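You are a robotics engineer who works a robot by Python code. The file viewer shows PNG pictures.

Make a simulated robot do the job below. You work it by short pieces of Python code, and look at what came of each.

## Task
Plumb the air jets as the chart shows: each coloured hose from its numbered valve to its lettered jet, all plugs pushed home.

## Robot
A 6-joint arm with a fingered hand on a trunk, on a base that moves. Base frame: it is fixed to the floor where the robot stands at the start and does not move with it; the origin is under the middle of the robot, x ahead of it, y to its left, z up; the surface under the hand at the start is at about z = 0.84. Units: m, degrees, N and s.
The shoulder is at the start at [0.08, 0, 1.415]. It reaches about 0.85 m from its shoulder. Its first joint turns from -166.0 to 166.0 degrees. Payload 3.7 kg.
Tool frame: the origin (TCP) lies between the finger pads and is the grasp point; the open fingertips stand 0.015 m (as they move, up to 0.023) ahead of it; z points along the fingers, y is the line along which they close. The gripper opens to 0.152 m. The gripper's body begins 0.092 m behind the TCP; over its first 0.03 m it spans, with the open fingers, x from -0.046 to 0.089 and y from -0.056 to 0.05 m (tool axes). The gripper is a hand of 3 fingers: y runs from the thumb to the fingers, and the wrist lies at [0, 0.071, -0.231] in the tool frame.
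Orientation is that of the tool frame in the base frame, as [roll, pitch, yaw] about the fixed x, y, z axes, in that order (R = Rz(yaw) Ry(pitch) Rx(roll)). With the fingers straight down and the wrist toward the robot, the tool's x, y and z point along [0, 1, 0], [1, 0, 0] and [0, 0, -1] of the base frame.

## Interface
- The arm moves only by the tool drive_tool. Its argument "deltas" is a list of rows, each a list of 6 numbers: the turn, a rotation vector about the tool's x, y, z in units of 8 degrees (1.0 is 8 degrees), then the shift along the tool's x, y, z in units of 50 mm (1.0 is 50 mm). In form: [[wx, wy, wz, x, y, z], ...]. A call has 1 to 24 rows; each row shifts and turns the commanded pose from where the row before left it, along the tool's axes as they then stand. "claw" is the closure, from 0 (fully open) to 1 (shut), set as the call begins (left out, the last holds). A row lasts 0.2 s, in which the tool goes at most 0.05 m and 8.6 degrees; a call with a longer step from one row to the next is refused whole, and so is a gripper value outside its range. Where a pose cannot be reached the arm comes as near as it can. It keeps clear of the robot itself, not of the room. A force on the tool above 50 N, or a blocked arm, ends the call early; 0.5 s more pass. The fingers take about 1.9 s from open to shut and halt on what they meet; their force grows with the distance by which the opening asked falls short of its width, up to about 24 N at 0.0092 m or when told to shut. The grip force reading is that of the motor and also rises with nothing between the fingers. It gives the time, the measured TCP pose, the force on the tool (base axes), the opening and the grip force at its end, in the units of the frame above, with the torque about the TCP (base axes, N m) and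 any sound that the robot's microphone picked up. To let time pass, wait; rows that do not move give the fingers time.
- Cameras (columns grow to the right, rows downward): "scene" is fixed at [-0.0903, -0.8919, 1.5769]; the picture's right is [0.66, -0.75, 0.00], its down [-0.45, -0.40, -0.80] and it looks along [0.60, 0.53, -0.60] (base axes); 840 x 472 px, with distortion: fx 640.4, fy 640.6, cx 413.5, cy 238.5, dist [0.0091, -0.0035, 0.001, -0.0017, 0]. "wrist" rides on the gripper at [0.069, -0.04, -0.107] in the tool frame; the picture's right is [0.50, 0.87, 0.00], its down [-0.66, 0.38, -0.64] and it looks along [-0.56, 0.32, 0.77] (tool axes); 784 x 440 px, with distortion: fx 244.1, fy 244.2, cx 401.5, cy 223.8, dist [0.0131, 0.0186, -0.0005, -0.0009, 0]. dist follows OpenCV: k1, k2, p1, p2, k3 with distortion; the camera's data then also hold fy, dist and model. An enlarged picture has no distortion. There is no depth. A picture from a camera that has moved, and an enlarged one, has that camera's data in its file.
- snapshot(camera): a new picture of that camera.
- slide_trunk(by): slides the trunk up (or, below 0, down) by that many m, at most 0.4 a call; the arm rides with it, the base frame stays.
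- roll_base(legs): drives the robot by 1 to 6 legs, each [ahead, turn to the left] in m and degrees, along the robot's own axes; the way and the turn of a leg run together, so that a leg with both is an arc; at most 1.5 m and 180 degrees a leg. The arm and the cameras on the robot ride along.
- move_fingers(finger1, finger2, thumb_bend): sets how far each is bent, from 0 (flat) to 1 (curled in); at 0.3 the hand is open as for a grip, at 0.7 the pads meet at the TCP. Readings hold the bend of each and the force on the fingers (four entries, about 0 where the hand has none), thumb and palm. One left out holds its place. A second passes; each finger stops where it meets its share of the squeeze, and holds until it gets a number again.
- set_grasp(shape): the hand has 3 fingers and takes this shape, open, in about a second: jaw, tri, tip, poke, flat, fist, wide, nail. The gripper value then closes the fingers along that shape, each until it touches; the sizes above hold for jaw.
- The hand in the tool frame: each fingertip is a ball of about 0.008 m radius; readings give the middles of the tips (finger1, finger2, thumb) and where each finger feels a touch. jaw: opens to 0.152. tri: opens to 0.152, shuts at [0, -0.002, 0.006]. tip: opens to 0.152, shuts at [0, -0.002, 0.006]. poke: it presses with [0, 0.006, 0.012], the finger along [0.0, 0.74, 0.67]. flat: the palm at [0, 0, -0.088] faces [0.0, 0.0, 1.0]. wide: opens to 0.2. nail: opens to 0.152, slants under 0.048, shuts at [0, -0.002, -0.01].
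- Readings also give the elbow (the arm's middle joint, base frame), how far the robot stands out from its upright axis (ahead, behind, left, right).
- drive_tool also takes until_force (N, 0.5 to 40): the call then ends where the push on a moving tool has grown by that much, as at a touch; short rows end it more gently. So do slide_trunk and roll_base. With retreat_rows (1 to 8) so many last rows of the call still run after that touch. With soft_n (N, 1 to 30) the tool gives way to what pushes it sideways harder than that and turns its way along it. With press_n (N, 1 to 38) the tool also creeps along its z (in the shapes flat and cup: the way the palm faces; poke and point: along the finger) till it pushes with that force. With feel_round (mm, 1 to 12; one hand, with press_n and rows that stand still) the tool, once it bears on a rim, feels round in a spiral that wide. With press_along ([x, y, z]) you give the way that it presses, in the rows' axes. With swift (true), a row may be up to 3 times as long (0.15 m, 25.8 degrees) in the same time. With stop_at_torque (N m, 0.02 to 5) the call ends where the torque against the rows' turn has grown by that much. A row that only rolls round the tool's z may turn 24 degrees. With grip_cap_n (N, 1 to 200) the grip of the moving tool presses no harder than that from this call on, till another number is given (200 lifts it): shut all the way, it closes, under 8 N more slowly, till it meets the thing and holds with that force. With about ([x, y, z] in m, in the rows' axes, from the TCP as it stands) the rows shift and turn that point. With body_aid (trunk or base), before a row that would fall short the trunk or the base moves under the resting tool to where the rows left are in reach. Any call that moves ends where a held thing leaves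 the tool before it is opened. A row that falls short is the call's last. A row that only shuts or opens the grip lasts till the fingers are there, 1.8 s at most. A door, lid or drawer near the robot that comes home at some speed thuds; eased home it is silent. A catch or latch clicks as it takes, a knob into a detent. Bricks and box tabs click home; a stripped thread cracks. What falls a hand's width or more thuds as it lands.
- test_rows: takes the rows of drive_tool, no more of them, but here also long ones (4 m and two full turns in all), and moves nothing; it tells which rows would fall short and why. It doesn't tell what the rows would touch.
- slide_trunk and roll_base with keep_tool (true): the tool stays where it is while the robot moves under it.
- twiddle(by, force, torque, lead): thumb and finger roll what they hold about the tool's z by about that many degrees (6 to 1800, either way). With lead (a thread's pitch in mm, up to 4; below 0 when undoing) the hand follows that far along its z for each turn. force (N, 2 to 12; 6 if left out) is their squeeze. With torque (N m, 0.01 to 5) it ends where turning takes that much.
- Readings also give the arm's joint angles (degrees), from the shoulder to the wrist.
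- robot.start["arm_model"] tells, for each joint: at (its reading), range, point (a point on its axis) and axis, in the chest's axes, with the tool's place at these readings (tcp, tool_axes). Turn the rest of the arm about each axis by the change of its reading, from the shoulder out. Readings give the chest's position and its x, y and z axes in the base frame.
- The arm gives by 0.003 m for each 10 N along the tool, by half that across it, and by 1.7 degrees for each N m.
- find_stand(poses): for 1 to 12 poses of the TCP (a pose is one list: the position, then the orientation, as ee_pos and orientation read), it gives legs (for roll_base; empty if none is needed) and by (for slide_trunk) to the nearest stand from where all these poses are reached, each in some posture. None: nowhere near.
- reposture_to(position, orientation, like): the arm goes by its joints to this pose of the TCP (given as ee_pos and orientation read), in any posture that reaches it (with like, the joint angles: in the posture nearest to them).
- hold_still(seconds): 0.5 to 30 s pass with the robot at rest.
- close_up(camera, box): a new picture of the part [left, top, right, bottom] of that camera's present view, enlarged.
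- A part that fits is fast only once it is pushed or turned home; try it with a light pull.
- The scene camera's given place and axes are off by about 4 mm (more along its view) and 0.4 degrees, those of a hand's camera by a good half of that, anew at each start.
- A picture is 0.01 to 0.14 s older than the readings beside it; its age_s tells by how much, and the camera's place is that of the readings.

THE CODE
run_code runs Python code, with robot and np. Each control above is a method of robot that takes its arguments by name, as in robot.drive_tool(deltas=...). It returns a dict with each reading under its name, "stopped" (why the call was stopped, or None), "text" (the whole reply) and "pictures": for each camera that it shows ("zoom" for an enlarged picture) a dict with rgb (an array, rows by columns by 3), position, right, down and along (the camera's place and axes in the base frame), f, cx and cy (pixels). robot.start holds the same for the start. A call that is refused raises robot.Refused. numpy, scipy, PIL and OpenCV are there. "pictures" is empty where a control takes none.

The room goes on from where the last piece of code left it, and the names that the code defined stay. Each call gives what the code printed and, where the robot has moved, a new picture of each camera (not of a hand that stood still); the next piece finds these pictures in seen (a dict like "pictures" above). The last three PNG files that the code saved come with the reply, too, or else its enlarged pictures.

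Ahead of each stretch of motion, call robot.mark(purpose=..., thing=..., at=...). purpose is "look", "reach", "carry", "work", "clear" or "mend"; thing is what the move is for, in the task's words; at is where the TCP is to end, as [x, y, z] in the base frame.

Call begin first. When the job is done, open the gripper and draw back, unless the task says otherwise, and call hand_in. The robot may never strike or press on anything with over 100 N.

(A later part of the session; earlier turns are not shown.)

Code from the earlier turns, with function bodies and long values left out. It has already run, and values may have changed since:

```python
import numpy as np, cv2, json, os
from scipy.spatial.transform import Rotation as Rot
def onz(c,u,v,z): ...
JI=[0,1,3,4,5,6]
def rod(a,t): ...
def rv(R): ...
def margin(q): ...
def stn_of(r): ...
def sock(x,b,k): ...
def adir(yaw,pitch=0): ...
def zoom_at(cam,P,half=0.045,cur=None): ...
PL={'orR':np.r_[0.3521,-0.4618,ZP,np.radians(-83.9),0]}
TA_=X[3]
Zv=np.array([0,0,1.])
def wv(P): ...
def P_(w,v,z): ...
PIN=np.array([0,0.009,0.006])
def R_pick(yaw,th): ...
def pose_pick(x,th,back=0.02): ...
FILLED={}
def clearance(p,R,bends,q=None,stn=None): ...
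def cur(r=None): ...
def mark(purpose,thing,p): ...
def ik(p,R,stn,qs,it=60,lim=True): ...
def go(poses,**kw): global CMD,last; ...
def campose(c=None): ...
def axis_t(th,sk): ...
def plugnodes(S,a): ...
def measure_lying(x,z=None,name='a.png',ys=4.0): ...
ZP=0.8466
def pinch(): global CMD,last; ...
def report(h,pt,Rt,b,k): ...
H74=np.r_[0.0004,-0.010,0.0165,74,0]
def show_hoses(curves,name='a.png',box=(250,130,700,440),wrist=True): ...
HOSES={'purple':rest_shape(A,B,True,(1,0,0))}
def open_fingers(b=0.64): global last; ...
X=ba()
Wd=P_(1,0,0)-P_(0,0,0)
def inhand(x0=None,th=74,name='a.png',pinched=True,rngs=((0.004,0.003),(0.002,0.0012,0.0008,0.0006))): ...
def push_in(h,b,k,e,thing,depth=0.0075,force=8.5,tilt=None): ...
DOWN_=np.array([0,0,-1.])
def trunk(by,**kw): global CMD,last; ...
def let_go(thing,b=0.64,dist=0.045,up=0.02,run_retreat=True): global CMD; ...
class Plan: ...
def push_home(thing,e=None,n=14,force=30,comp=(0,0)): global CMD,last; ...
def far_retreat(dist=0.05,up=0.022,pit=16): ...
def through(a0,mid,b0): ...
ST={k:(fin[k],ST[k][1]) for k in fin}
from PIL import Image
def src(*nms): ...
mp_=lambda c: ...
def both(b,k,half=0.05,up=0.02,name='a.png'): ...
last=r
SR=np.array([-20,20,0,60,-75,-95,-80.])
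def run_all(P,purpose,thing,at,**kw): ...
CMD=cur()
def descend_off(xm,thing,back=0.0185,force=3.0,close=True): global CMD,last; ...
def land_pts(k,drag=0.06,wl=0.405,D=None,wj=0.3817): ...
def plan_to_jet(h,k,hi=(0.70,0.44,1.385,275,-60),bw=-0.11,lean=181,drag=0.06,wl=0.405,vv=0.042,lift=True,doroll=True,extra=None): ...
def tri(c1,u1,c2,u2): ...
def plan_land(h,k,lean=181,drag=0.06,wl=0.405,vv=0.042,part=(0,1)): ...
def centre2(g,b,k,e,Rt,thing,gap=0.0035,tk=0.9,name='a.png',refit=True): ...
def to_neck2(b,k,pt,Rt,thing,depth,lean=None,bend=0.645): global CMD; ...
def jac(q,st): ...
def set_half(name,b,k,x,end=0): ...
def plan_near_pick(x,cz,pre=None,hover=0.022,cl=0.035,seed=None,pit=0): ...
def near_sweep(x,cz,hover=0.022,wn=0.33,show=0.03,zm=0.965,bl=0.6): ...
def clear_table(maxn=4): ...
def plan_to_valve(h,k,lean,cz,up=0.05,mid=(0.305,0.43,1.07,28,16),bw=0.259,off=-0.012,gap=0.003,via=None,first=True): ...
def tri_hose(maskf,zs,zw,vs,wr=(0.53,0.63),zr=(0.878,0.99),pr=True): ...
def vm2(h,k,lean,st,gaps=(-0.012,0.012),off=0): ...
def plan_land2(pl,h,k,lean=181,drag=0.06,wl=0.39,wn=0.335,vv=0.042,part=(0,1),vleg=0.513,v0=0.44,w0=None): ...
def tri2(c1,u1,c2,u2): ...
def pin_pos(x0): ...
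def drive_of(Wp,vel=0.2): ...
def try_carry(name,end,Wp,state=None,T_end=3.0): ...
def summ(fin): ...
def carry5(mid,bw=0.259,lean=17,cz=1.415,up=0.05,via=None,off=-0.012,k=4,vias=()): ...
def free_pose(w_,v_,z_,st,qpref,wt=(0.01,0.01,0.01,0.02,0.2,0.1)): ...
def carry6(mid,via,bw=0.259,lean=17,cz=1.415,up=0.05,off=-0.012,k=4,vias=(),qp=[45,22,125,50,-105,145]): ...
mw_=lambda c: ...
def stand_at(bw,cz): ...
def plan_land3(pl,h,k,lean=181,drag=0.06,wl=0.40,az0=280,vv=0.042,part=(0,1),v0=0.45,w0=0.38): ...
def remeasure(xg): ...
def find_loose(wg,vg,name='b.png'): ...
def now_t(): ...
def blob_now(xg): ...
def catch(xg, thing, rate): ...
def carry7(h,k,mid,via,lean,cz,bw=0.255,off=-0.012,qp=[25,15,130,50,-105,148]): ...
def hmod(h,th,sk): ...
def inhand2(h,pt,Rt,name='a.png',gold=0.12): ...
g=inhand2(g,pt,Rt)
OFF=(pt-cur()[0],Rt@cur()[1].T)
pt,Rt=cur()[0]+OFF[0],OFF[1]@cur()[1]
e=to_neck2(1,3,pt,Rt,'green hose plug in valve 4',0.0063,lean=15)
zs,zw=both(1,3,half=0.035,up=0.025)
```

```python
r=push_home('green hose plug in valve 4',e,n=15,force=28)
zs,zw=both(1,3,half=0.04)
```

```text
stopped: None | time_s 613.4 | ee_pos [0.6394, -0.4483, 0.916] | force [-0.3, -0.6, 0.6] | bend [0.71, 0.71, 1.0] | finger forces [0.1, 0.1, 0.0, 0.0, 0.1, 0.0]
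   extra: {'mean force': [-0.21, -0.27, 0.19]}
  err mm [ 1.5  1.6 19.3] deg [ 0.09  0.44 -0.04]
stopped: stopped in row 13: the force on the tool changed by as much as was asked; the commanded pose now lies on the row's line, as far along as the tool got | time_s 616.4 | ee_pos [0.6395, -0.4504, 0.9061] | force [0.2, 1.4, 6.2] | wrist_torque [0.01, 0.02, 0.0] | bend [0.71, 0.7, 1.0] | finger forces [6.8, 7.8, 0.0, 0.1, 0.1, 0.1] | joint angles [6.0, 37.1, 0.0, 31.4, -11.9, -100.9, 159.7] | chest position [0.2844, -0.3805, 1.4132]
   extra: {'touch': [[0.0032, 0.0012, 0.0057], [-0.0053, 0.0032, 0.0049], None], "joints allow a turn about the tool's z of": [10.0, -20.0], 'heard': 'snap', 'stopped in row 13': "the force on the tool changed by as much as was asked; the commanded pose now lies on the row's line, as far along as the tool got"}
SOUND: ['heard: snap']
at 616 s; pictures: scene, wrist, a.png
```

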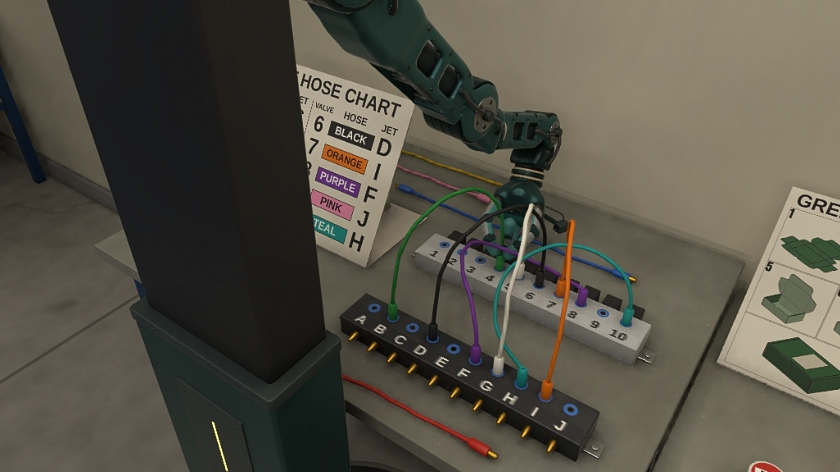

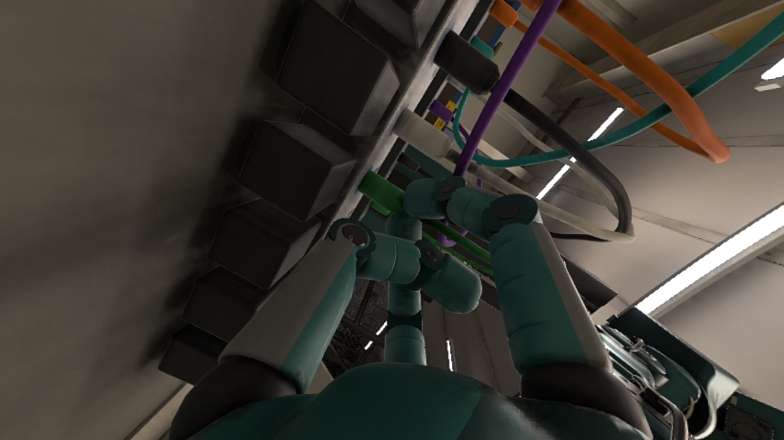

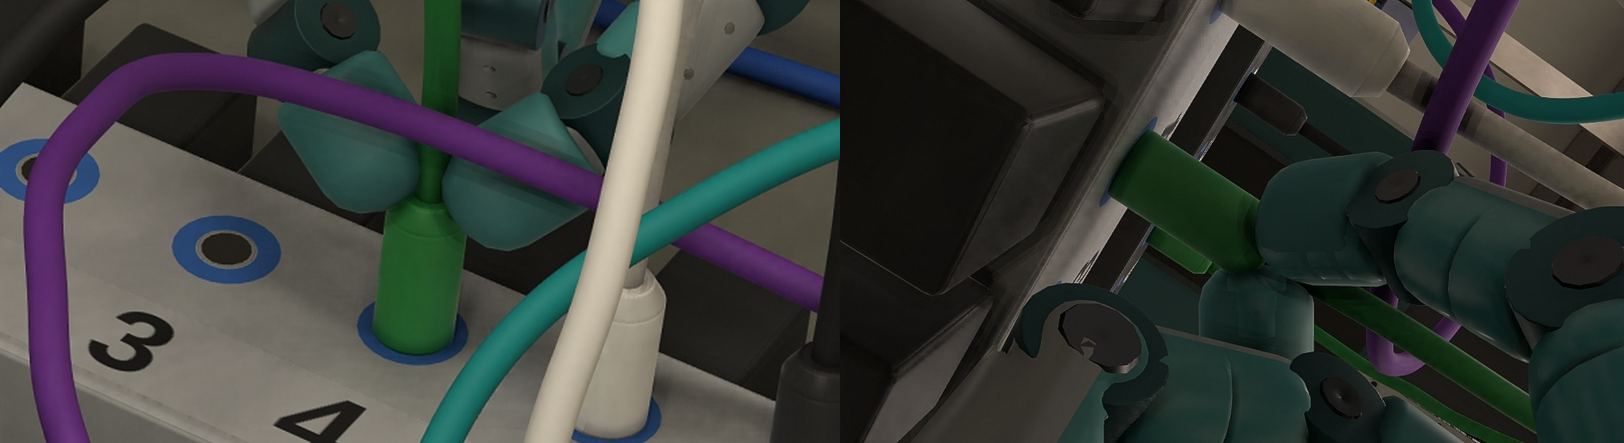

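```python
let_go('green hose plug in valve 4',run_retreat=False); FILLED[(1,3)]='green'
a0=plugnodes(wv(sock(X,0,1)),DOWN_); b0=plugnodes(wv(sock(X,1,3)),DOWN_)[::-1]
Qg=through(a0,np.array([[0.386,0.441,0.97],[0.42,0.455,1.043],[0.48,0.478,1.07],[0.54,0.499,1.043],[0.576,0.511,0.97]]),b0)
HOSES['green']=Qg; ST['green']=(Qg,(1,1)); stn=stn_of(last)
show_hoses([(HOSES[n],(255,255,0)) for n in ('green','purple')],name='b.png')
def pick_table(x,ths,czs,st0=None,seed=SR):
    st0=st0 or stn
    for th in ths:
        for cz in czs:
            s_=(st0[0],st0[1],st0[2],cz); pk_,Rk_=pose_pick(x,th,0.0185); q,e_=ik(pk_,Rk_,s_,seed,lim=False)
            if e_>1e-3: print(th,cz,'no'); continue
            cl=clearance(pk_,Rk_,[.64,.64,1],q,s_); print(th,cz,round(margin(q)),np.round(q[JI]).astype(int).tolist(),{k:(round(float(v[0]),3),v[1]) for k,v in cl.items() if v[0]<0.035 and k!='table'})
pick_table(PL['yeR'],(74,90,100,110,120),(1.30,1.34,1.38,1.41))
```

```text
err mm [ 0.  -1.4 -3.8] deg [ 0.07 -0.19 -0.  ]
stopped: None | time_s 617.3 | ee_pos [0.6395, -0.4518, 0.9057] | force [0.7, 0.8, -0.3] | wrist_torque [0.01, -0.03, -0.02] | bend [0.71, 0.7, 1.0] | finger forces [5.3, 5.6, 0.0, 0.0, 0.0, 0.1] | joint angles [6.1, 35.6, 0.0, 35.0, -11.9, -102.7, 159.2] | chest position [0.2866, -0.3807, 1.4143]
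   extra: {'touch': [[0.0034, 0.0018, 0.005], [-0.005, 0.0023, 0.0055], None], "joints allow a turn about the tool's z of": [10.0, -20.0]}
stopped: None | time_s 618.6 | ee_pos [0.6404, -0.451, 0.9063] | force [0.8, 0.3, 0.7] | bend [0.64, 0.64, 1.0] | finger forces [0.1, 0.0, 0.0, 0.0, 0.0, 0.0]
   extra: {'mean force': [0.26, 0.63, -0.04]}
len 0.434
74 1.3 18 [-14, 53, 31, -55, -97, -78] {'chart': (-0.015, 'upper'), 'wall': (0.004, 'f2.0')}
74 1.34 no
74 1.38 no
74 1.41 no
90 1.3 17 [-8, 48, 48, -40, -98, -89] {'chart': (0.015, 'upper'), 'wall': (0.004, 'f2.0')}
90 1.34 26 [-8, 50, 35, -40, -89, -82] {'chart': (0.024, 'upper'), 'wall': (0.004, 'f2.0')}
90 1.38 no
90 1.41 no
100 1.3 18 [-3, 47, 51, -30, -97, -93] {'chart': (0.035, 'upper'), 'wall': (0.004, 'f2.0')}
100 1.34 26 [-3, 48, 40, -30, -89, -88] {'wall': (0.004, 'f2.0')}
100 1.38 no
100 1.41 no
110 1.3 19 [2, 47, 50, -20, -96, -95] {'wall': (0.003, 'f2.0')}
110 1.34 28 [2, 48, 39, -20, -87, -92] {'wall': (0.003, 'f2.0')}
110 1.38 no
110 1.41 no
120 1.3 22 [6, 48, 46, -10, -93, -98] {'wall': (0.003, 'f2.0'), 'h_green': (0.033, 'upper')}
120 1.34 31 [6, 51, 33, -10, -82, -96] {'wall': (0.003, 'f2.0')}
120 1.38 no
120 1.41 no
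at 619 s; pictures: scene, wrist, b.png
```

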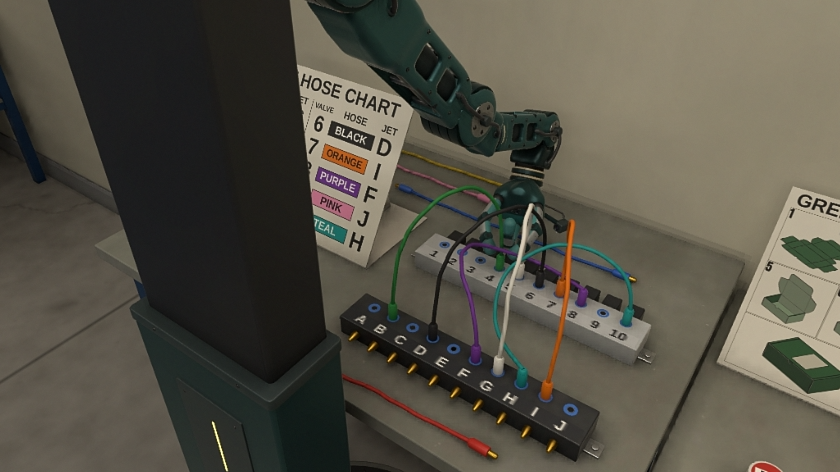

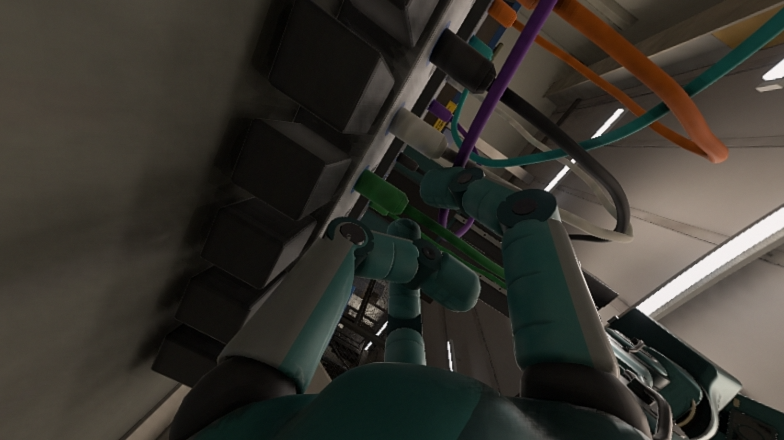

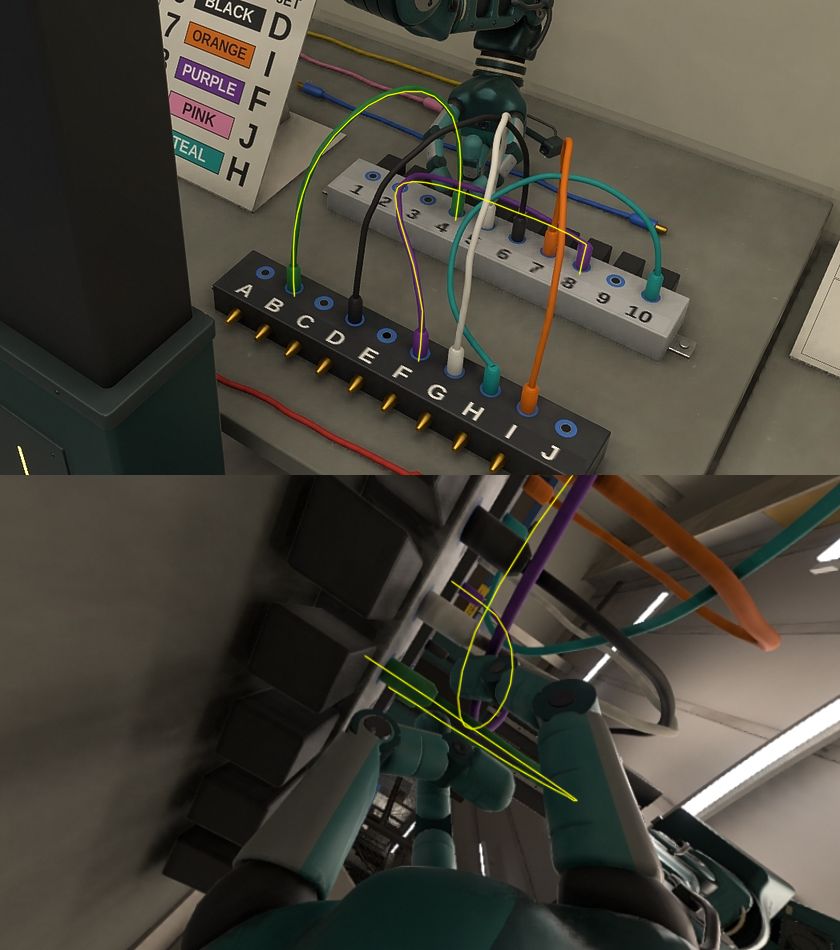

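```python
def pose_roll(x,th,rl,back=0.0185,dz=0.0):
    R=R_pick(x[3],th); a=adir(x[3]); s=np.sign(np.cross(a,Zv)@(-Wd)); R=rod(a,np.radians(rl)*s)@R; c=x[:3]-a*back
    up=rod(a,np.radians(rl)*s)@Zv; return c+up*0.002+[0,0,dz]-R@PIN,R
x=PL['yeR']
for th in (74,80,100):
  for rl in (8,14,20):
    pk_,Rk_=pose_roll(x,th,rl); o=[]
    for cz in (1.34,1.37,1.40,1.43,1.46):
        s_=(stn[0],stn[1],stn[2],cz); q,e_=ik(pk_,Rk_,s_,SR,lim=False)
        if e_>1e-3: continue
        cl=clearance(pk_,Rk_,[.64,.64,1],q,s_); o.append((cz,round(margin(q)),round(q[3]),round(float(cl['chart'][0]),3),cl['chart'][1]))
    print(th,rl,'toolz',np.round(wv(Rk_[:,2]),2),'wall %.3f table %.4f'%(cl['wall'][0],cl['table'][0]),cl['table'][1],o)
print(clearance(*pose_pick(x,74,0.0185),[.64,.64,1])['table'])
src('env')
```

```text
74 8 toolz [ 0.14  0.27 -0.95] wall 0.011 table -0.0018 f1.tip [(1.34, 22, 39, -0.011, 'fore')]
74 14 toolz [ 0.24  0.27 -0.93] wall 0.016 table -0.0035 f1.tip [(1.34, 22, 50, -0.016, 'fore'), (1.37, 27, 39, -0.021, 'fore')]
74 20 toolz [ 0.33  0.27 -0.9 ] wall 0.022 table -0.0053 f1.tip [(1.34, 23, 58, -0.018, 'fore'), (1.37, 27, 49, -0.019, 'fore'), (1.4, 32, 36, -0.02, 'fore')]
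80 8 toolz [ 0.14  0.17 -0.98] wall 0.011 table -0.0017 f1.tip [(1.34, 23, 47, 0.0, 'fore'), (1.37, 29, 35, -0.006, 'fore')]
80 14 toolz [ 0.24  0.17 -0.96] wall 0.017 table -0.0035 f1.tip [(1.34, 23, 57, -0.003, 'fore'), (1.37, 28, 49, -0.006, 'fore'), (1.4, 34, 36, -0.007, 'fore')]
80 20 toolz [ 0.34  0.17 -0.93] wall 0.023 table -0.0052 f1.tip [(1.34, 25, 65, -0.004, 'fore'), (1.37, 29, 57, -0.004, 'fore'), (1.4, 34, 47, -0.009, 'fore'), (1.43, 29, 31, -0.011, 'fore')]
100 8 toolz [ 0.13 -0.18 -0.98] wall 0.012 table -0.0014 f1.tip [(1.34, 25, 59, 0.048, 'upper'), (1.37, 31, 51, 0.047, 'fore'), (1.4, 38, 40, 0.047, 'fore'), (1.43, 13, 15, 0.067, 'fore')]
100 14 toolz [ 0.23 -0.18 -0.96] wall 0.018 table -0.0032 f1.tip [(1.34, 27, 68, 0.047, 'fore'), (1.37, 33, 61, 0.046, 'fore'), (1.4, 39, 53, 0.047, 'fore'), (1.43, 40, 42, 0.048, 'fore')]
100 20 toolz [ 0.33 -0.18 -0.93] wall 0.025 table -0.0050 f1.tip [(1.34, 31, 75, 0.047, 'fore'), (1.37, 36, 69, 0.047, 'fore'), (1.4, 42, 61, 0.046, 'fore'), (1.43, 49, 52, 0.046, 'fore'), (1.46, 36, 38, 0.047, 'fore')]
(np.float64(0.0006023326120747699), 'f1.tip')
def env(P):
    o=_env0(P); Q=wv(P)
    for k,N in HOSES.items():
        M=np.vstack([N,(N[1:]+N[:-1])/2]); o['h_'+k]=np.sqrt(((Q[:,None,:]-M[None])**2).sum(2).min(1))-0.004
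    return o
at 619 s; pictures: none, as the robot has not moved
```

```python
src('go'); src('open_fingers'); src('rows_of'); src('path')
import dis
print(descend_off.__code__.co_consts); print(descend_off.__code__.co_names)
x=PL['yeR']; pk_,Rk_=pose_roll(x,100,11)
pl=Plan([.64,.64,1]); pl.way((pk_+[0,0,0.07]-Wd*0.012,Rk_),SR,pre=far_retreat(),post=[(pk_+[0,0,0.024],Rk_,0.55)],cl=0.035,v=0.048,w=8.2,zmin=0.92,); print(pl.ok); pl.show(H74,3)
```

```text
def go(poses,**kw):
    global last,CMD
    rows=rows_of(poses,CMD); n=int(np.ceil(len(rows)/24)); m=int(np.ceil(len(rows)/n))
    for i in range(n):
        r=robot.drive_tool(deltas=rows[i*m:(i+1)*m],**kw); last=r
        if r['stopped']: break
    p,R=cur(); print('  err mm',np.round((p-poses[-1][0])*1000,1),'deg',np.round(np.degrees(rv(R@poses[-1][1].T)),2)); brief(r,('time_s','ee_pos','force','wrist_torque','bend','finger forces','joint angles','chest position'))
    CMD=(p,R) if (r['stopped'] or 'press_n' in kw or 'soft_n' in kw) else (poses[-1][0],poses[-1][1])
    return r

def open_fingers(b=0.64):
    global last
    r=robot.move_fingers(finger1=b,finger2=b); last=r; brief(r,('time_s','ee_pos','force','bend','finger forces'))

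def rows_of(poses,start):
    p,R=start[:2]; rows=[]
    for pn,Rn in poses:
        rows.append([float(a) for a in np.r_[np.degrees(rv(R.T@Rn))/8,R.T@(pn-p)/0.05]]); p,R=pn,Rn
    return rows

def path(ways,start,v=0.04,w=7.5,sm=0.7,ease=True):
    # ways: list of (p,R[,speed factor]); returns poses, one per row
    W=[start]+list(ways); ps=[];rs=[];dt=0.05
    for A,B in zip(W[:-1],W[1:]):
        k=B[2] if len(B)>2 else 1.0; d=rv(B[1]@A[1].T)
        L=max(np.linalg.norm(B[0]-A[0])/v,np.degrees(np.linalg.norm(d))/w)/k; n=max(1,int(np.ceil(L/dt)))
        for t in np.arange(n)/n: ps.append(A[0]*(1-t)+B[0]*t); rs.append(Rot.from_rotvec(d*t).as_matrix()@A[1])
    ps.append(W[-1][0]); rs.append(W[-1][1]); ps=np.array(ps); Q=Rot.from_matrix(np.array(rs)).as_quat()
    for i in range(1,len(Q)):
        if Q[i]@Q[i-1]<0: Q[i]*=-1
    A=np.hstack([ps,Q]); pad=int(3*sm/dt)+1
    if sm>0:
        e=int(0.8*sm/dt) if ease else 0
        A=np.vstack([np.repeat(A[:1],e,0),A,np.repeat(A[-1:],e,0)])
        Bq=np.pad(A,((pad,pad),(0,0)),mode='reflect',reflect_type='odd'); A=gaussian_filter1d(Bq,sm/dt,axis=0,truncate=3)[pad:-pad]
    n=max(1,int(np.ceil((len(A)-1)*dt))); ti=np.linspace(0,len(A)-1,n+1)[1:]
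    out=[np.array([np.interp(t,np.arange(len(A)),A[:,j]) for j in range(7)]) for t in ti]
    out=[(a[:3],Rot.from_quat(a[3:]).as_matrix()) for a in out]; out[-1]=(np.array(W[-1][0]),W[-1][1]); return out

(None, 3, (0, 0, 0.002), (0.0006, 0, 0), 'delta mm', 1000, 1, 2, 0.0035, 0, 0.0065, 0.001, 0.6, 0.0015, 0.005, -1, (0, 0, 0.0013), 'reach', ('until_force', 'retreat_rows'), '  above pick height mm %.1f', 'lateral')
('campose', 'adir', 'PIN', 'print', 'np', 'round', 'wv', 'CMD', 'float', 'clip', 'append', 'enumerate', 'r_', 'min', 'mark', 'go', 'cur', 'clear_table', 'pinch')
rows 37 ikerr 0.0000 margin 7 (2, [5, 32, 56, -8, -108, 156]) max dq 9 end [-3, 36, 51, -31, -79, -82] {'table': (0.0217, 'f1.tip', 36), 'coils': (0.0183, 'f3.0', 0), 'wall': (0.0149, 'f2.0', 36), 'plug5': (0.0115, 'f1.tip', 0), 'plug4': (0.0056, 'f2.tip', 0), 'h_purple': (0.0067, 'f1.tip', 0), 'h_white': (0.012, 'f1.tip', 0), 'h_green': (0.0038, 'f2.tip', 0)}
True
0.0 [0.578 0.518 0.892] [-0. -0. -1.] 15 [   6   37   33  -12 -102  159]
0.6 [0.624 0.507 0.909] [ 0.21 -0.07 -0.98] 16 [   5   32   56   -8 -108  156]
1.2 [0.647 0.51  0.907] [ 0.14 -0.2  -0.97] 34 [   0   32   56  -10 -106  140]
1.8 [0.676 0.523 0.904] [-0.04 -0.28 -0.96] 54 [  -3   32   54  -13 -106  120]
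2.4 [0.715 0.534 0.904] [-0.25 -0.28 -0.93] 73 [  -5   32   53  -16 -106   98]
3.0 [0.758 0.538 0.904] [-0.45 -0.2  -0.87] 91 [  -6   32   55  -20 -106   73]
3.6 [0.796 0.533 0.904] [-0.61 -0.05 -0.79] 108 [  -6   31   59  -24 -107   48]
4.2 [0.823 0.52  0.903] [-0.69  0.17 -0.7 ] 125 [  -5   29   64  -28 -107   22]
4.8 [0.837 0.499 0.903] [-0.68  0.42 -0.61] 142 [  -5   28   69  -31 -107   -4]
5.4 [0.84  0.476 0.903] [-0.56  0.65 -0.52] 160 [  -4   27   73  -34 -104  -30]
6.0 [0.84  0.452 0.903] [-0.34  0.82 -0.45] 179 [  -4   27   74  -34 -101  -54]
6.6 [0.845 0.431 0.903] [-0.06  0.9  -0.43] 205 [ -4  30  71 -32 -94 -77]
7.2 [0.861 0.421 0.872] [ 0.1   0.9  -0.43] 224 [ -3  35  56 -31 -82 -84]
at 619 s; pictures: none, as the robot has not moved
```

```python
run_all(pl.steps[0][1],'reach','yellow hose plug',pk_)
xm=measure_lying(x)
```

```text
err mm [-0.7  1.1  3. ] deg [-0.13 -0.52  0.11]
stopped: None | time_s 627.5 | ee_pos [0.8983, -0.3227, 0.8793] | force [-0.3, 0.5, -1.1] | wrist_torque [-0.01, 0.0, 0.0] | bend [0.64, 0.64, 0.99] | finger forces [0.0, 0.1, 0.0, 0.0, 0.1, 0.0] | joint angles [-3.5, 35.5, 0.0, 52.7, -31.1, -79.4, -81.8] | chest position [0.2857, -0.3826, 1.4136]
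   extra: {"joints allow a turn about the tool's z of": [40.0, -70.0]}
plug [0.8601 0.4253 0.8486] yaw -88.8 shift mm [-2.  -2.5  2.5] [101] 0.038
at 627 s; pictures: scene, wrist, a.png
```

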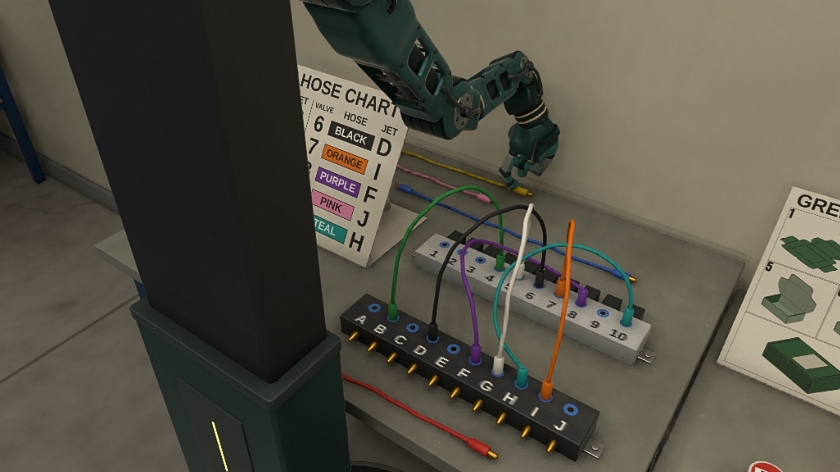

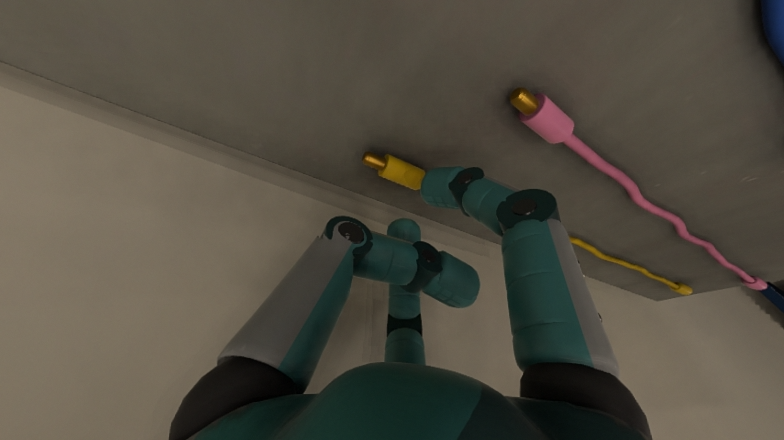

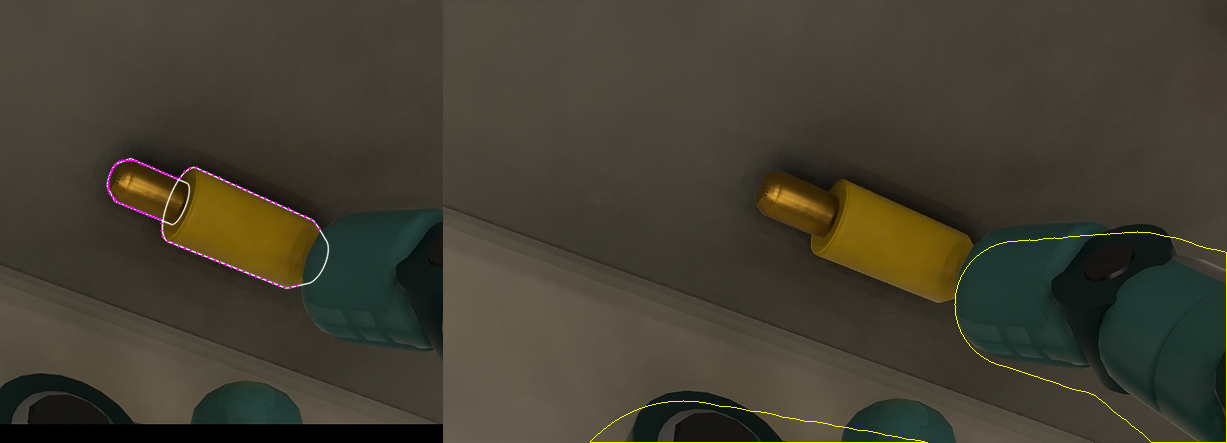

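```python
def descend2(pk,Rk,thing,force=3.0,top=0.008,low=-0.001):
    global CMD
    p,R=CMD; pm=cur()[0]; pk=pk+(p-pm)*np.array([1,1,0]); d=pk-p; H=-d[2]; P=[]; n=max(2,int(np.ceil((H-top)/0.005)))
    for i in range(n):
        s=min(1,(i+1)/max(1,n-1)); P.append((p+d*np.array([s,s,0])+[0,0,-(H-top)*(i+1)/n],Rk))
    z=top
    while z>low+1e-6: z=max(z-0.0015,low); P.append((pk+[0,0,z],Rk))
    P.append((pk+[0,0,low+0.0013],Rk)); mark('reach',thing,pk); go(P,until_force=force,retreat_rows=1); CMD=cur()
    print('  above pick height mm %.1f'%((cur()[0]-pk)[2]*1000)); clear_table(); pinch()
pk_,Rk_=pose_roll(xm,100,11)
descend2(pk_,Rk_,'yellow hose plug',top=0.008,low=-0.002)
h=inhand(hmod(H74,100,0))
```

```text
err mm [-2.7  0.7  5.1] deg [-0.13 -0.52  0.1 ]
stopped: None | time_s 630.6 | ee_pos [0.895, -0.3267, 0.8592] | force [0.3, -0.5, 0.3] | wrist_torque [0.03, 0.0, -0.01] | bend [0.64, 0.64, 1.0] | finger forces [0.5, 0.1, 0.0, 0.0, 0.1, 0.0] | joint angles [-3.1, 35.9, 0.0, 47.4, -31.6, -75.0, -79.5] | chest position [0.2855, -0.3826, 1.4136]
   extra: {'touch': [[0.0194, 0.0042, 0.0156], None, None], "joints allow a turn about the tool's z of": [30.0, -70.0], 'a touch in row 10; it went on from row 11': ''}
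  above pick height mm 4.4
  err mm [ 0.1 -1.8  0.1] deg [0. 0. 0.]
stopped: None | time_s 631.2 | ee_pos [0.8951, -0.3285, 0.86] | force [0.5, -0.4, -0.1] | wrist_torque [0.01, 0.0, -0.02] | bend [0.64, 0.64, 1.0] | finger forces [0.1, 0.0, 0.0, 0.0, 0.1, 0.0] | joint angles [-3.1, 35.5, 0.0, 48.3, -31.5, -75.5, -79.9] | chest position [0.2854, -0.3826, 1.4136]
   extra: {"joints allow a turn about the tool's z of": [30.0, -70.0]}
stopped: None | time_s 632.5 | ee_pos [0.8955, -0.3283, 0.8605] | force [1.1, -0.3, 0.3] | bend [0.69, 0.69, 1.0] | finger forces [9.7, 9.9, 0.0, 0.0, 0.0, 0.0] | fingertips [[0.0116, 0.0062, 0.0039], [-0.0104, 0.006, 0.0039], [0.0002, 0.0287, -0.0427]]
   extra: {'mean force': [-0.3, 0.05, 0.65], 'touch': [[0.0066, 0.009, 0.013], [-0.0061, 0.0093, 0.0135], None]}
in hand: shoulder [ 0.0016 -0.011   0.0104] theta 102.6 skew 2.8 pinch back 0.0187 x 0.0007 out 0.0086 [85] med 0.067 tipmid 0.0006
at 632 s; pictures: scene, wrist, a.png
```

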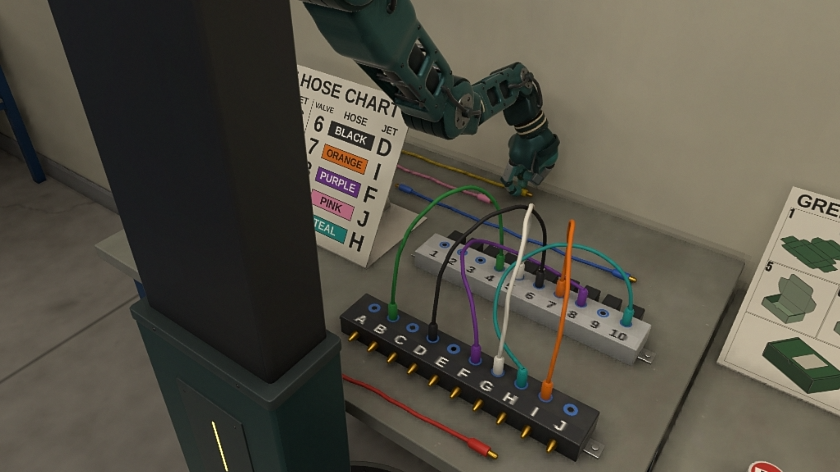

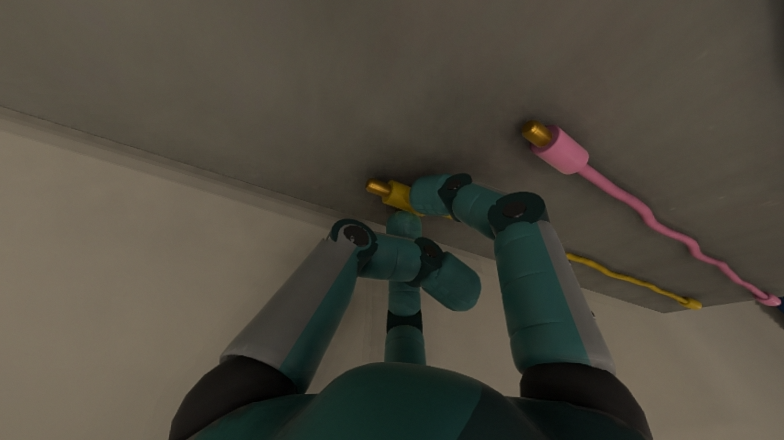

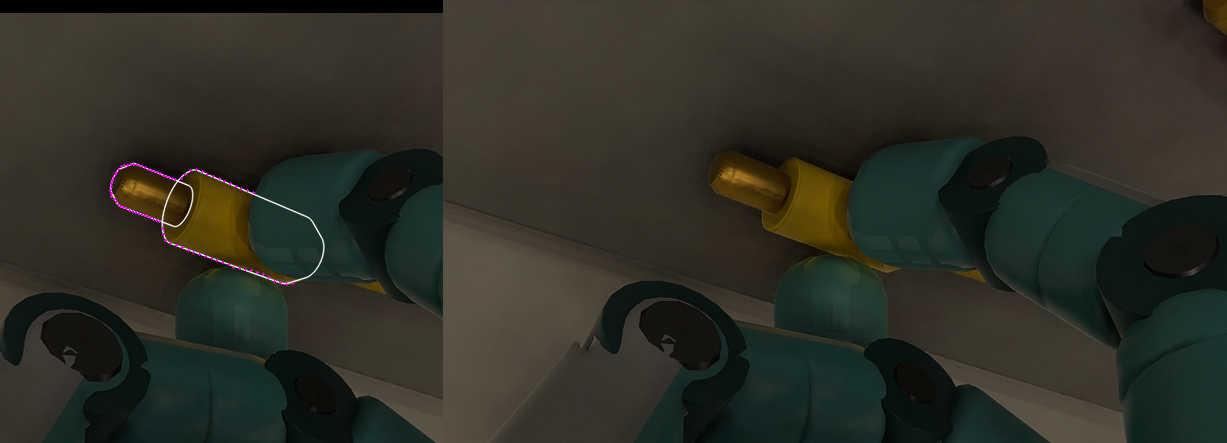

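```python
p,R=CMD; S_=p+R@h[:3]; a_=R@axis_t(h[3],h[4]); print(wv(S_),wv(a_))
def pose_h(h,x,dz=0):
    # tool pose that lays the held plug (in-hand h) flat at x, hand not rolled
    R=R_pick(x[3],h[3]); a=R@axis_t(h[3],h[4]); R=Rot.from_rotvec(np.cross(a,adir(x[3]))).as_matrix()@R; return x[:3]+[0,0,dz]-R@h[:3],R
xt=np.r_[P_(0.783,0.615,wv(S_)[2]),TA_+np.radians(-93),0]
pe,Re=pose_h(h,xt,0.001); pl=Plan([.69,.69,1])
Rm=Rot.from_rotvec(rv(Re@R.T)*0.15).as_matrix()@R; Rm2=Rot.from_rotvec(rv(Re@R.T)*0.9).as_matrix()@R
W=[(S_+(xt[:3]-S_)*0.06+[0,0,0.005]-Rm@h[:3],Rm,0.4),(S_+(xt[:3]-S_)*0.9+[0,0,0.006]-Rm2@h[:3],Rm2,0.7),(pe,Re,0.4)]
pl.arm(W,v=0.04,w=8); print(pl.ok); pl.show(h,2)
pick_table(xt,(74,),(1.39,1.4136))
```

```text
[0.8581 0.4276 0.8483] [-0.0355  0.9987  0.0374]
rows 10 ikerr 0.0000 margin 36 (4, [9, 34, 54, -28, -79, -95]) max dq 4 end [21, 38, 46, -26, -75, -106] {'table': (0.0122, 'f1.tip', 0)}
True
0.0 [0.858 0.428 0.848] [-0.04  1.    0.04] 222 [ -3  36  48 -32 -76 -80]
0.4 [0.848 0.452 0.853] [-0.04  1.    0.03] 230 [  0  35  51 -30 -78 -85]
0.8 [0.829 0.499 0.854] [-0.04  1.    0.02] 240 [  6  34  53 -28 -79 -92]
1.2 [0.81  0.548 0.854] [-0.05  1.    0.01] 252 [ 12  34  53 -27 -78 -99]
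1.6 [0.792 0.593 0.853] [-0.05  1.    0.  ] 264 [  18   36   50  -27  -77 -104]
2.0 [0.783 0.615 0.849] [-0.05  1.    0.  ] 270 [  21   38   46  -26  -75 -106]
74 1.39 32 [7, 32, 52, -56, -83, -88] {'h_green': (0.014, 'upper')}
74 1.4136 36 [7, 34, 43, -57, -79, -82] {}
at 632 s; pictures: none, as the robot has not moved
```

```python
run_all(pl.steps[0][1],'carry','yellow hose plug, drawn out from behind the chart',pe)
h2=inhand(h); p,R=campose(); print(wv(p+R@h2[:3]),wv(R@axis_t(h2[3],h2[4])))
```

```text
err mm [17.9 59.8  4. ] deg [-0.88 -2.91  0.44]
stopped: stopped in row 8: the held thing left the tool; the commanded pose is now the measured one | time_s 634.4 | ee_pos [0.8606, -0.4629, 0.8659] | force [0.5, 0.5, -1.0] | wrist_torque [0.02, 0.02, 0.02] | bend [0.72, 0.72, 1.0] | finger forces [0.1, 0.0, 0.1, 0.0, 0.0, 0.0] | joint angles [13.4, 35.7, 0.0, 50.4, -27.6, -77.4, -99.4] | chest position [0.2863, -0.3803, 1.4141]
   extra: {"joints allow a turn about the tool's z of": [30.0, -60.0], 'stopped in row 8': 'the held thing left the tool; the commanded pose is now the measured one'}
in hand: shoulder [0.0011 0.0312 0.0009] theta 225.6 skew 1.4 pinch back 0.0194 x 0.0006 out -0.0119 [4] med 0.067 tipmid 0.0004
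[0.8089 0.5169 0.8707] [-0.0678 -0.5621  0.8243]
at 634 s; pictures: scene, wrist, a.png
```

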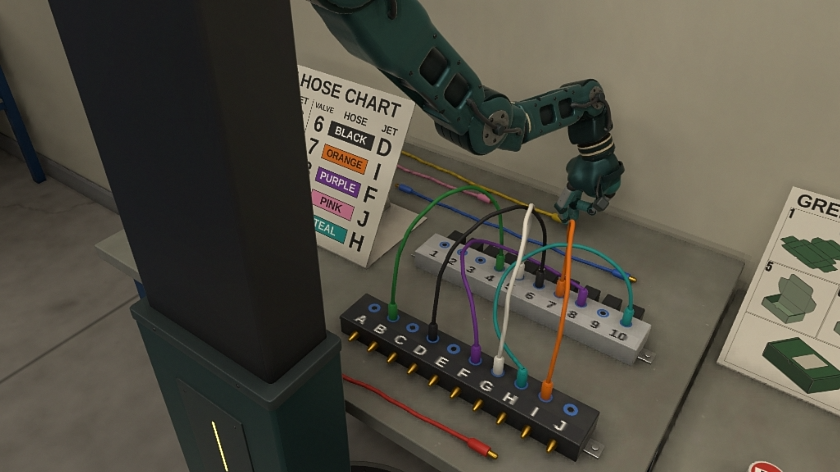

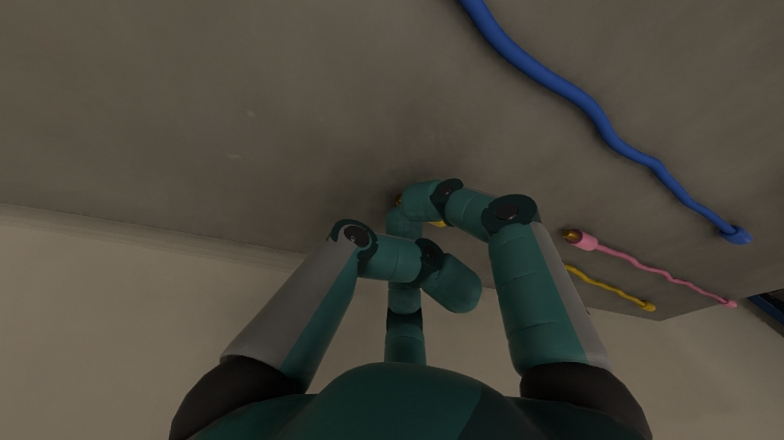

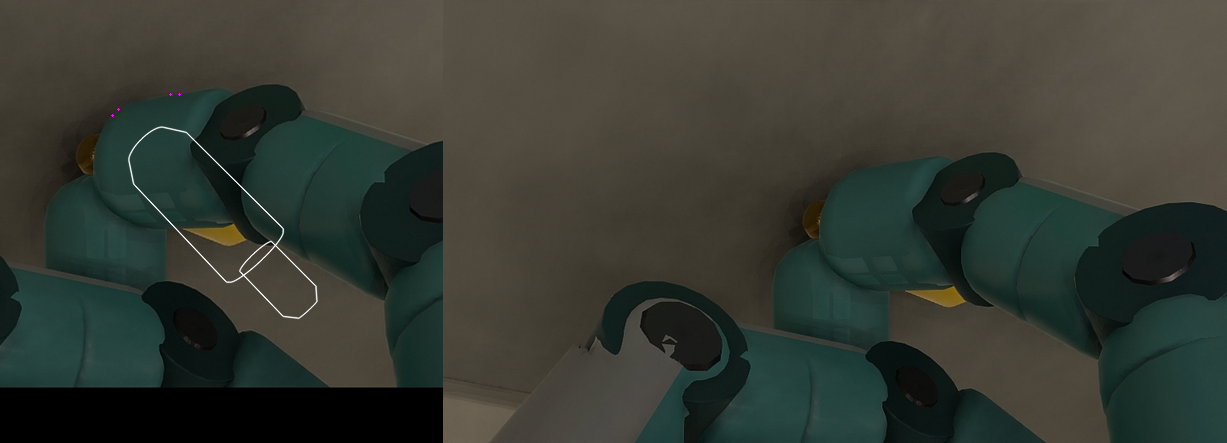

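```python
z=zoom_at('scene',P_(0.812,0.525,ZP),0.04); Image.fromarray(z['rgb']).save('a.png')
for v_ in (0.52,0.535):
    xx=np.r_[P_(0.813,v_,ZP),TA_+np.radians(-93),0]; print(v_); pick_table(xx,(74,78),(1.34,1.36,1.38,1.40))
    for rl in (4,):
        for cz in (1.38,1.40,1.4136):
            pk_,Rk_=pose_roll(xx,74,rl); s_=(stn[0],stn[1],stn[2],cz); q,e_=ik(pk_,Rk_,s_,SR,lim=False); cl=clearance(pk_,Rk_,[.64,.64,1],q,s_); print('roll',rl,cz,round(e_,4),round(margin(q)),round(q[3]),{k:(round(float(v[0]),3),v[1]) for k,v in cl.items() if v[0]<0.035 and k!='table'})
```

```text
0.52
74 1.34 19 [-4, 37, 54, -56, -96, -87] {}
74 1.36 22 [-4, 38, 48, -56, -93, -83] {}
74 1.38 25 [-4, 40, 40, -55, -90, -78] {}
74 1.4 27 [-4, 43, 29, -56, -85, -71] {}
78 1.34 19 [-2, 37, 57, -52, -96, -90] {}
78 1.36 22 [-2, 37, 51, -52, -93, -86] {}
78 1.38 25 [-2, 38, 45, -52, -90, -81] {}
78 1.4 30 [-2, 41, 36, -52, -85, -76] {}
roll 4 1.38 0.0 25 49 {}
roll 4 1.4 0.0 28 41 {}
roll 4 1.4136 0.0 31 33 {}
0.535
74 1.34 20 [-2, 37, 54, -56, -95, -88] {}
74 1.36 23 [-2, 38, 48, -56, -92, -84] {}
74 1.38 26 [-2, 39, 41, -56, -89, -79] {}
74 1.4 27 [-2, 43, 29, -56, -84, -72] {}
78 1.34 20 [-1, 36, 57, -52, -95, -91] {'h_green': (0.03, 'upper')}
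78 1.36 23 [-1, 37, 52, -52, -92, -87] {}
78 1.38 27 [-1, 38, 45, -52, -88, -83] {}
78 1.4 31 [-1, 41, 36, -52, -84, -77] {}
roll 4 1.38 0.0 26 49 {}
roll 4 1.4 0.0 30 41 {}
roll 4 1.4136 0.0 32 34 {}
at 634 s; pictures: a.png
```

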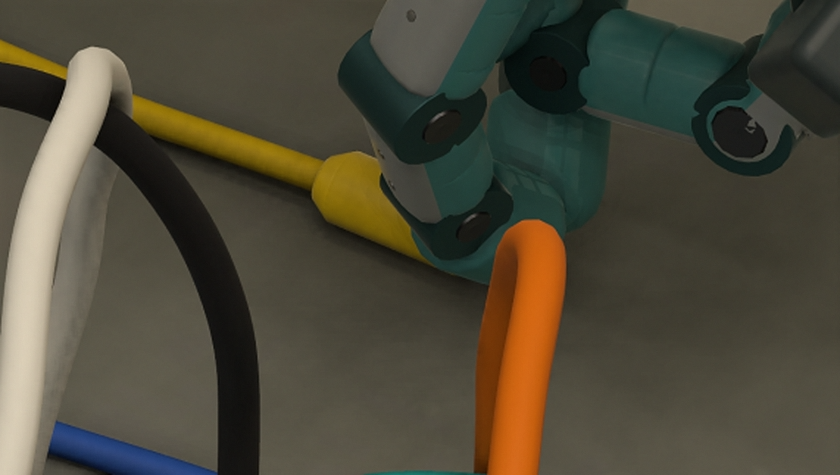

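```python
rear=onz(z,322,180,ZP); yaw=TA_+np.radians(-95); x=np.r_[rear+adir(yaw)*0.030,yaw,0]; print(wv(x[:3]))
pk_,Rk_=pose_pick(x,74,0.0185); dzt=stn_of(last)[3]-1.382
mark('mend','yellow hose plug',pk_); open_fingers(0.64); CMD=cur(); p,R=CMD
pl=Plan([.64,.64,1]); Rm=Rot.from_rotvec(rv(Rk_@R.T)*0.3).as_matrix()@R; c0=p+R@PIN
pl.arm([(c0+[0,0,0.02]+(pk_+Rk_@PIN-c0)*np.array([.2,.2,0])-Rm@PIN,Rm),(pk_+[0,0,0.022+dzt],Rk_)],v=0.04,w=8).trunk(1.382); print(pl.ok)
if pl.ok:
    run_all(pl.steps[0][1],'mend','yellow hose plug',pk_); trunk(-dzt); stn=stn_of(last)
    xm=measure_lying(x,ys=8)
```

```text
[0.8149 0.5321 0.8466]
stopped: None | time_s 635.5 | ee_pos [0.8609, -0.4639, 0.8648] | force [-0.8, -0.8, 0.3] | bend [0.64, 0.64, 1.0] | finger forces [0.0, 0.0, 0.0, 0.0, 0.0, 0.0]
   extra: {'mean force': [-0.15, -0.06, 0.23]}
rows 5 ikerr 0.0000 margin 22 (4, [-3, 40, 44, -55, -93, -81]) max dq 7 end [-3, 40, 44, -55, -93, -81] {'table': (0.0216, 'f1.tip', 0)}
ride {'table': (0.023, 'f1.tip')} 
True
  err mm [ 0.4 -1.3 -0. ] deg [-0.1 -0.2  0.1]
stopped: None | time_s 637.0 | ee_pos [0.8655, -0.4353, 0.9109] | force [0.3, -0.8, 0.2] | wrist_torque [0.02, 0.03, 0.01] | bend [0.64, 0.64, 1.0] | finger forces [0.1, 0.0, 0.1, 0.0, 0.0, 0.0] | joint angles [-2.7, 39.5, 0.0, 44.9, -55.5, -92.6, -81.2] | chest position [0.2858, -0.3816, 1.4147]
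   extra: {"joints allow a turn about the tool's z of": [20.0, -80.0]}
stopped: None | time_s 638.0 | ee_pos [0.8657, -0.4363, 0.8789] | force [-0.7, 0.1, -0.5] | joint angles [-2.6, 39.7, 0.0, 44.3, -55.4, -92.3, -81.0] | chest position [0.2849, -0.3826, 1.3834]
plug [0.8161 0.5335 0.8467] yaw -94.1 shift mm [ 1.3 -1.3  0.1] [96] 0.058
at 638 s; pictures: scene, wrist, a.png
```

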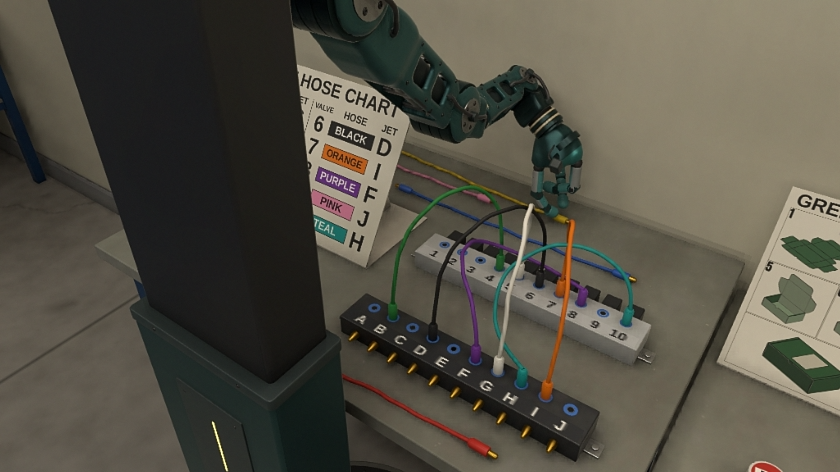

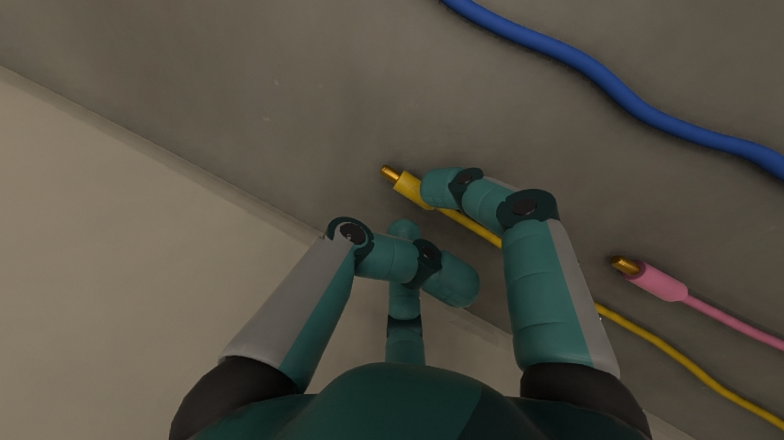

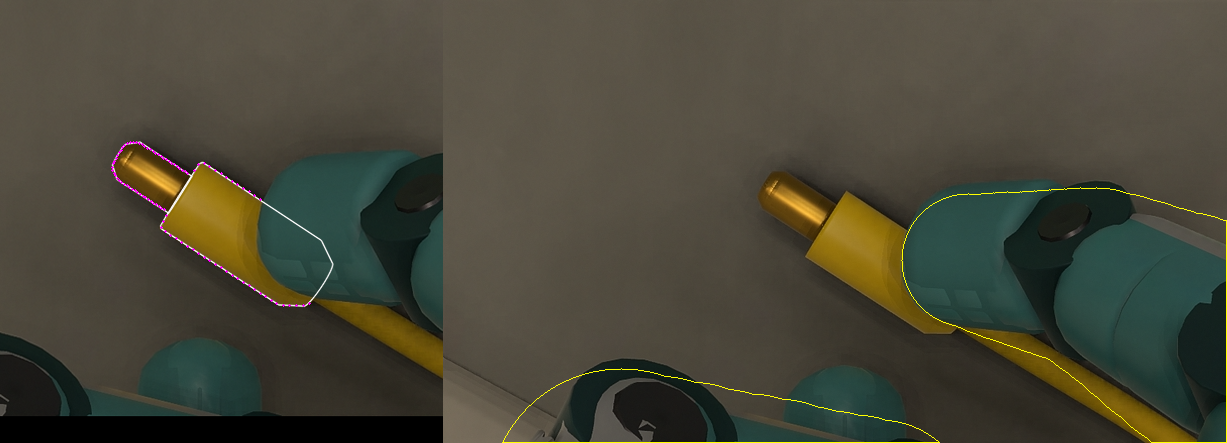

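```python
descend_off(xm,'yellow hose plug')
h=inhand(H74)
```

```text
delta mm [  0.8   0.8 -21.3]
  err mm [-0.5  0.1  3. ] deg [0. 0. 0.]
stopped: stopped in row 11: the held thing left the tool; the commanded pose is now the measured one | time_s 641.5 | ee_pos [0.8661, -0.4369, 0.8585] | force [0.3, 0.6, 1.9] | wrist_torque [-0.01, 0.01, -0.01] | bend [0.64, 0.64, 1.0] | finger forces [0.2, 0.8, 0.0, 0.0, 0.0, 0.0] | joint angles [-2.5, 42.0, 0.0, 35.3, -55.3, -88.4, -75.5] | chest position [0.2851, -0.3827, 1.3834]
   extra: {'touch': [None, [-0.0139, 0.014, 0.016], None], "joints allow a turn about the tool's z of": [10.0, -80.0], 'a touch in row 10; it went on from row 11': '', 'stopped in row 11': 'the held thing left the tool; the commanded pose is now the measured one'}
  err mm [-1.9 -0.2 -0.1] deg [-0.   0.1 -0. ]
stopped: None | time_s 642.1 | ee_pos [0.8642, -0.4371, 0.8591] | force [0.6, 0.0, -0.1] | wrist_torque [0.01, 0.03, 0.03] | bend [0.64, 0.64, 0.99] | finger forces [0.1, 0.0, 0.0, 0.1, 0.0, 0.0] | joint angles [-2.5, 41.7, 0.0, 36.0, -55.3, -88.6, -75.9] | chest position [0.2852, -0.3827, 1.3834]
   extra: {"joints allow a turn about the tool's z of": [10.0, -80.0]}
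  above pick height mm 2.2 lateral [-0.8  0.3]
stopped: None | time_s 643.0 | ee_pos [0.8642, -0.437, 0.859] | force [0.1, 0.1, -0.6] | bend [0.68, 0.69, 1.0] | finger forces [9.4, 9.7, 0.0, 0.0, 0.0, 0.0] | fingertips [[0.0117, 0.0068, 0.004], [-0.0103, 0.0071, 0.0034], [-0.0004, 0.0308, -0.0401]]
   extra: {'mean force': [-0.2, -0.3, -0.29], 'touch': [[0.0077, 0.0072, 0.0065], [-0.006, 0.0065, 0.0057], None]}
in hand: shoulder [ 0.0004 -0.0086  0.0127] theta 74.4 skew -0.8 pinch back 0.0187 x 0.0006 out 0.0018 [94] med 0.087 tipmid 0.0007
at 643 s; pictures: scene, wrist, a.png
```

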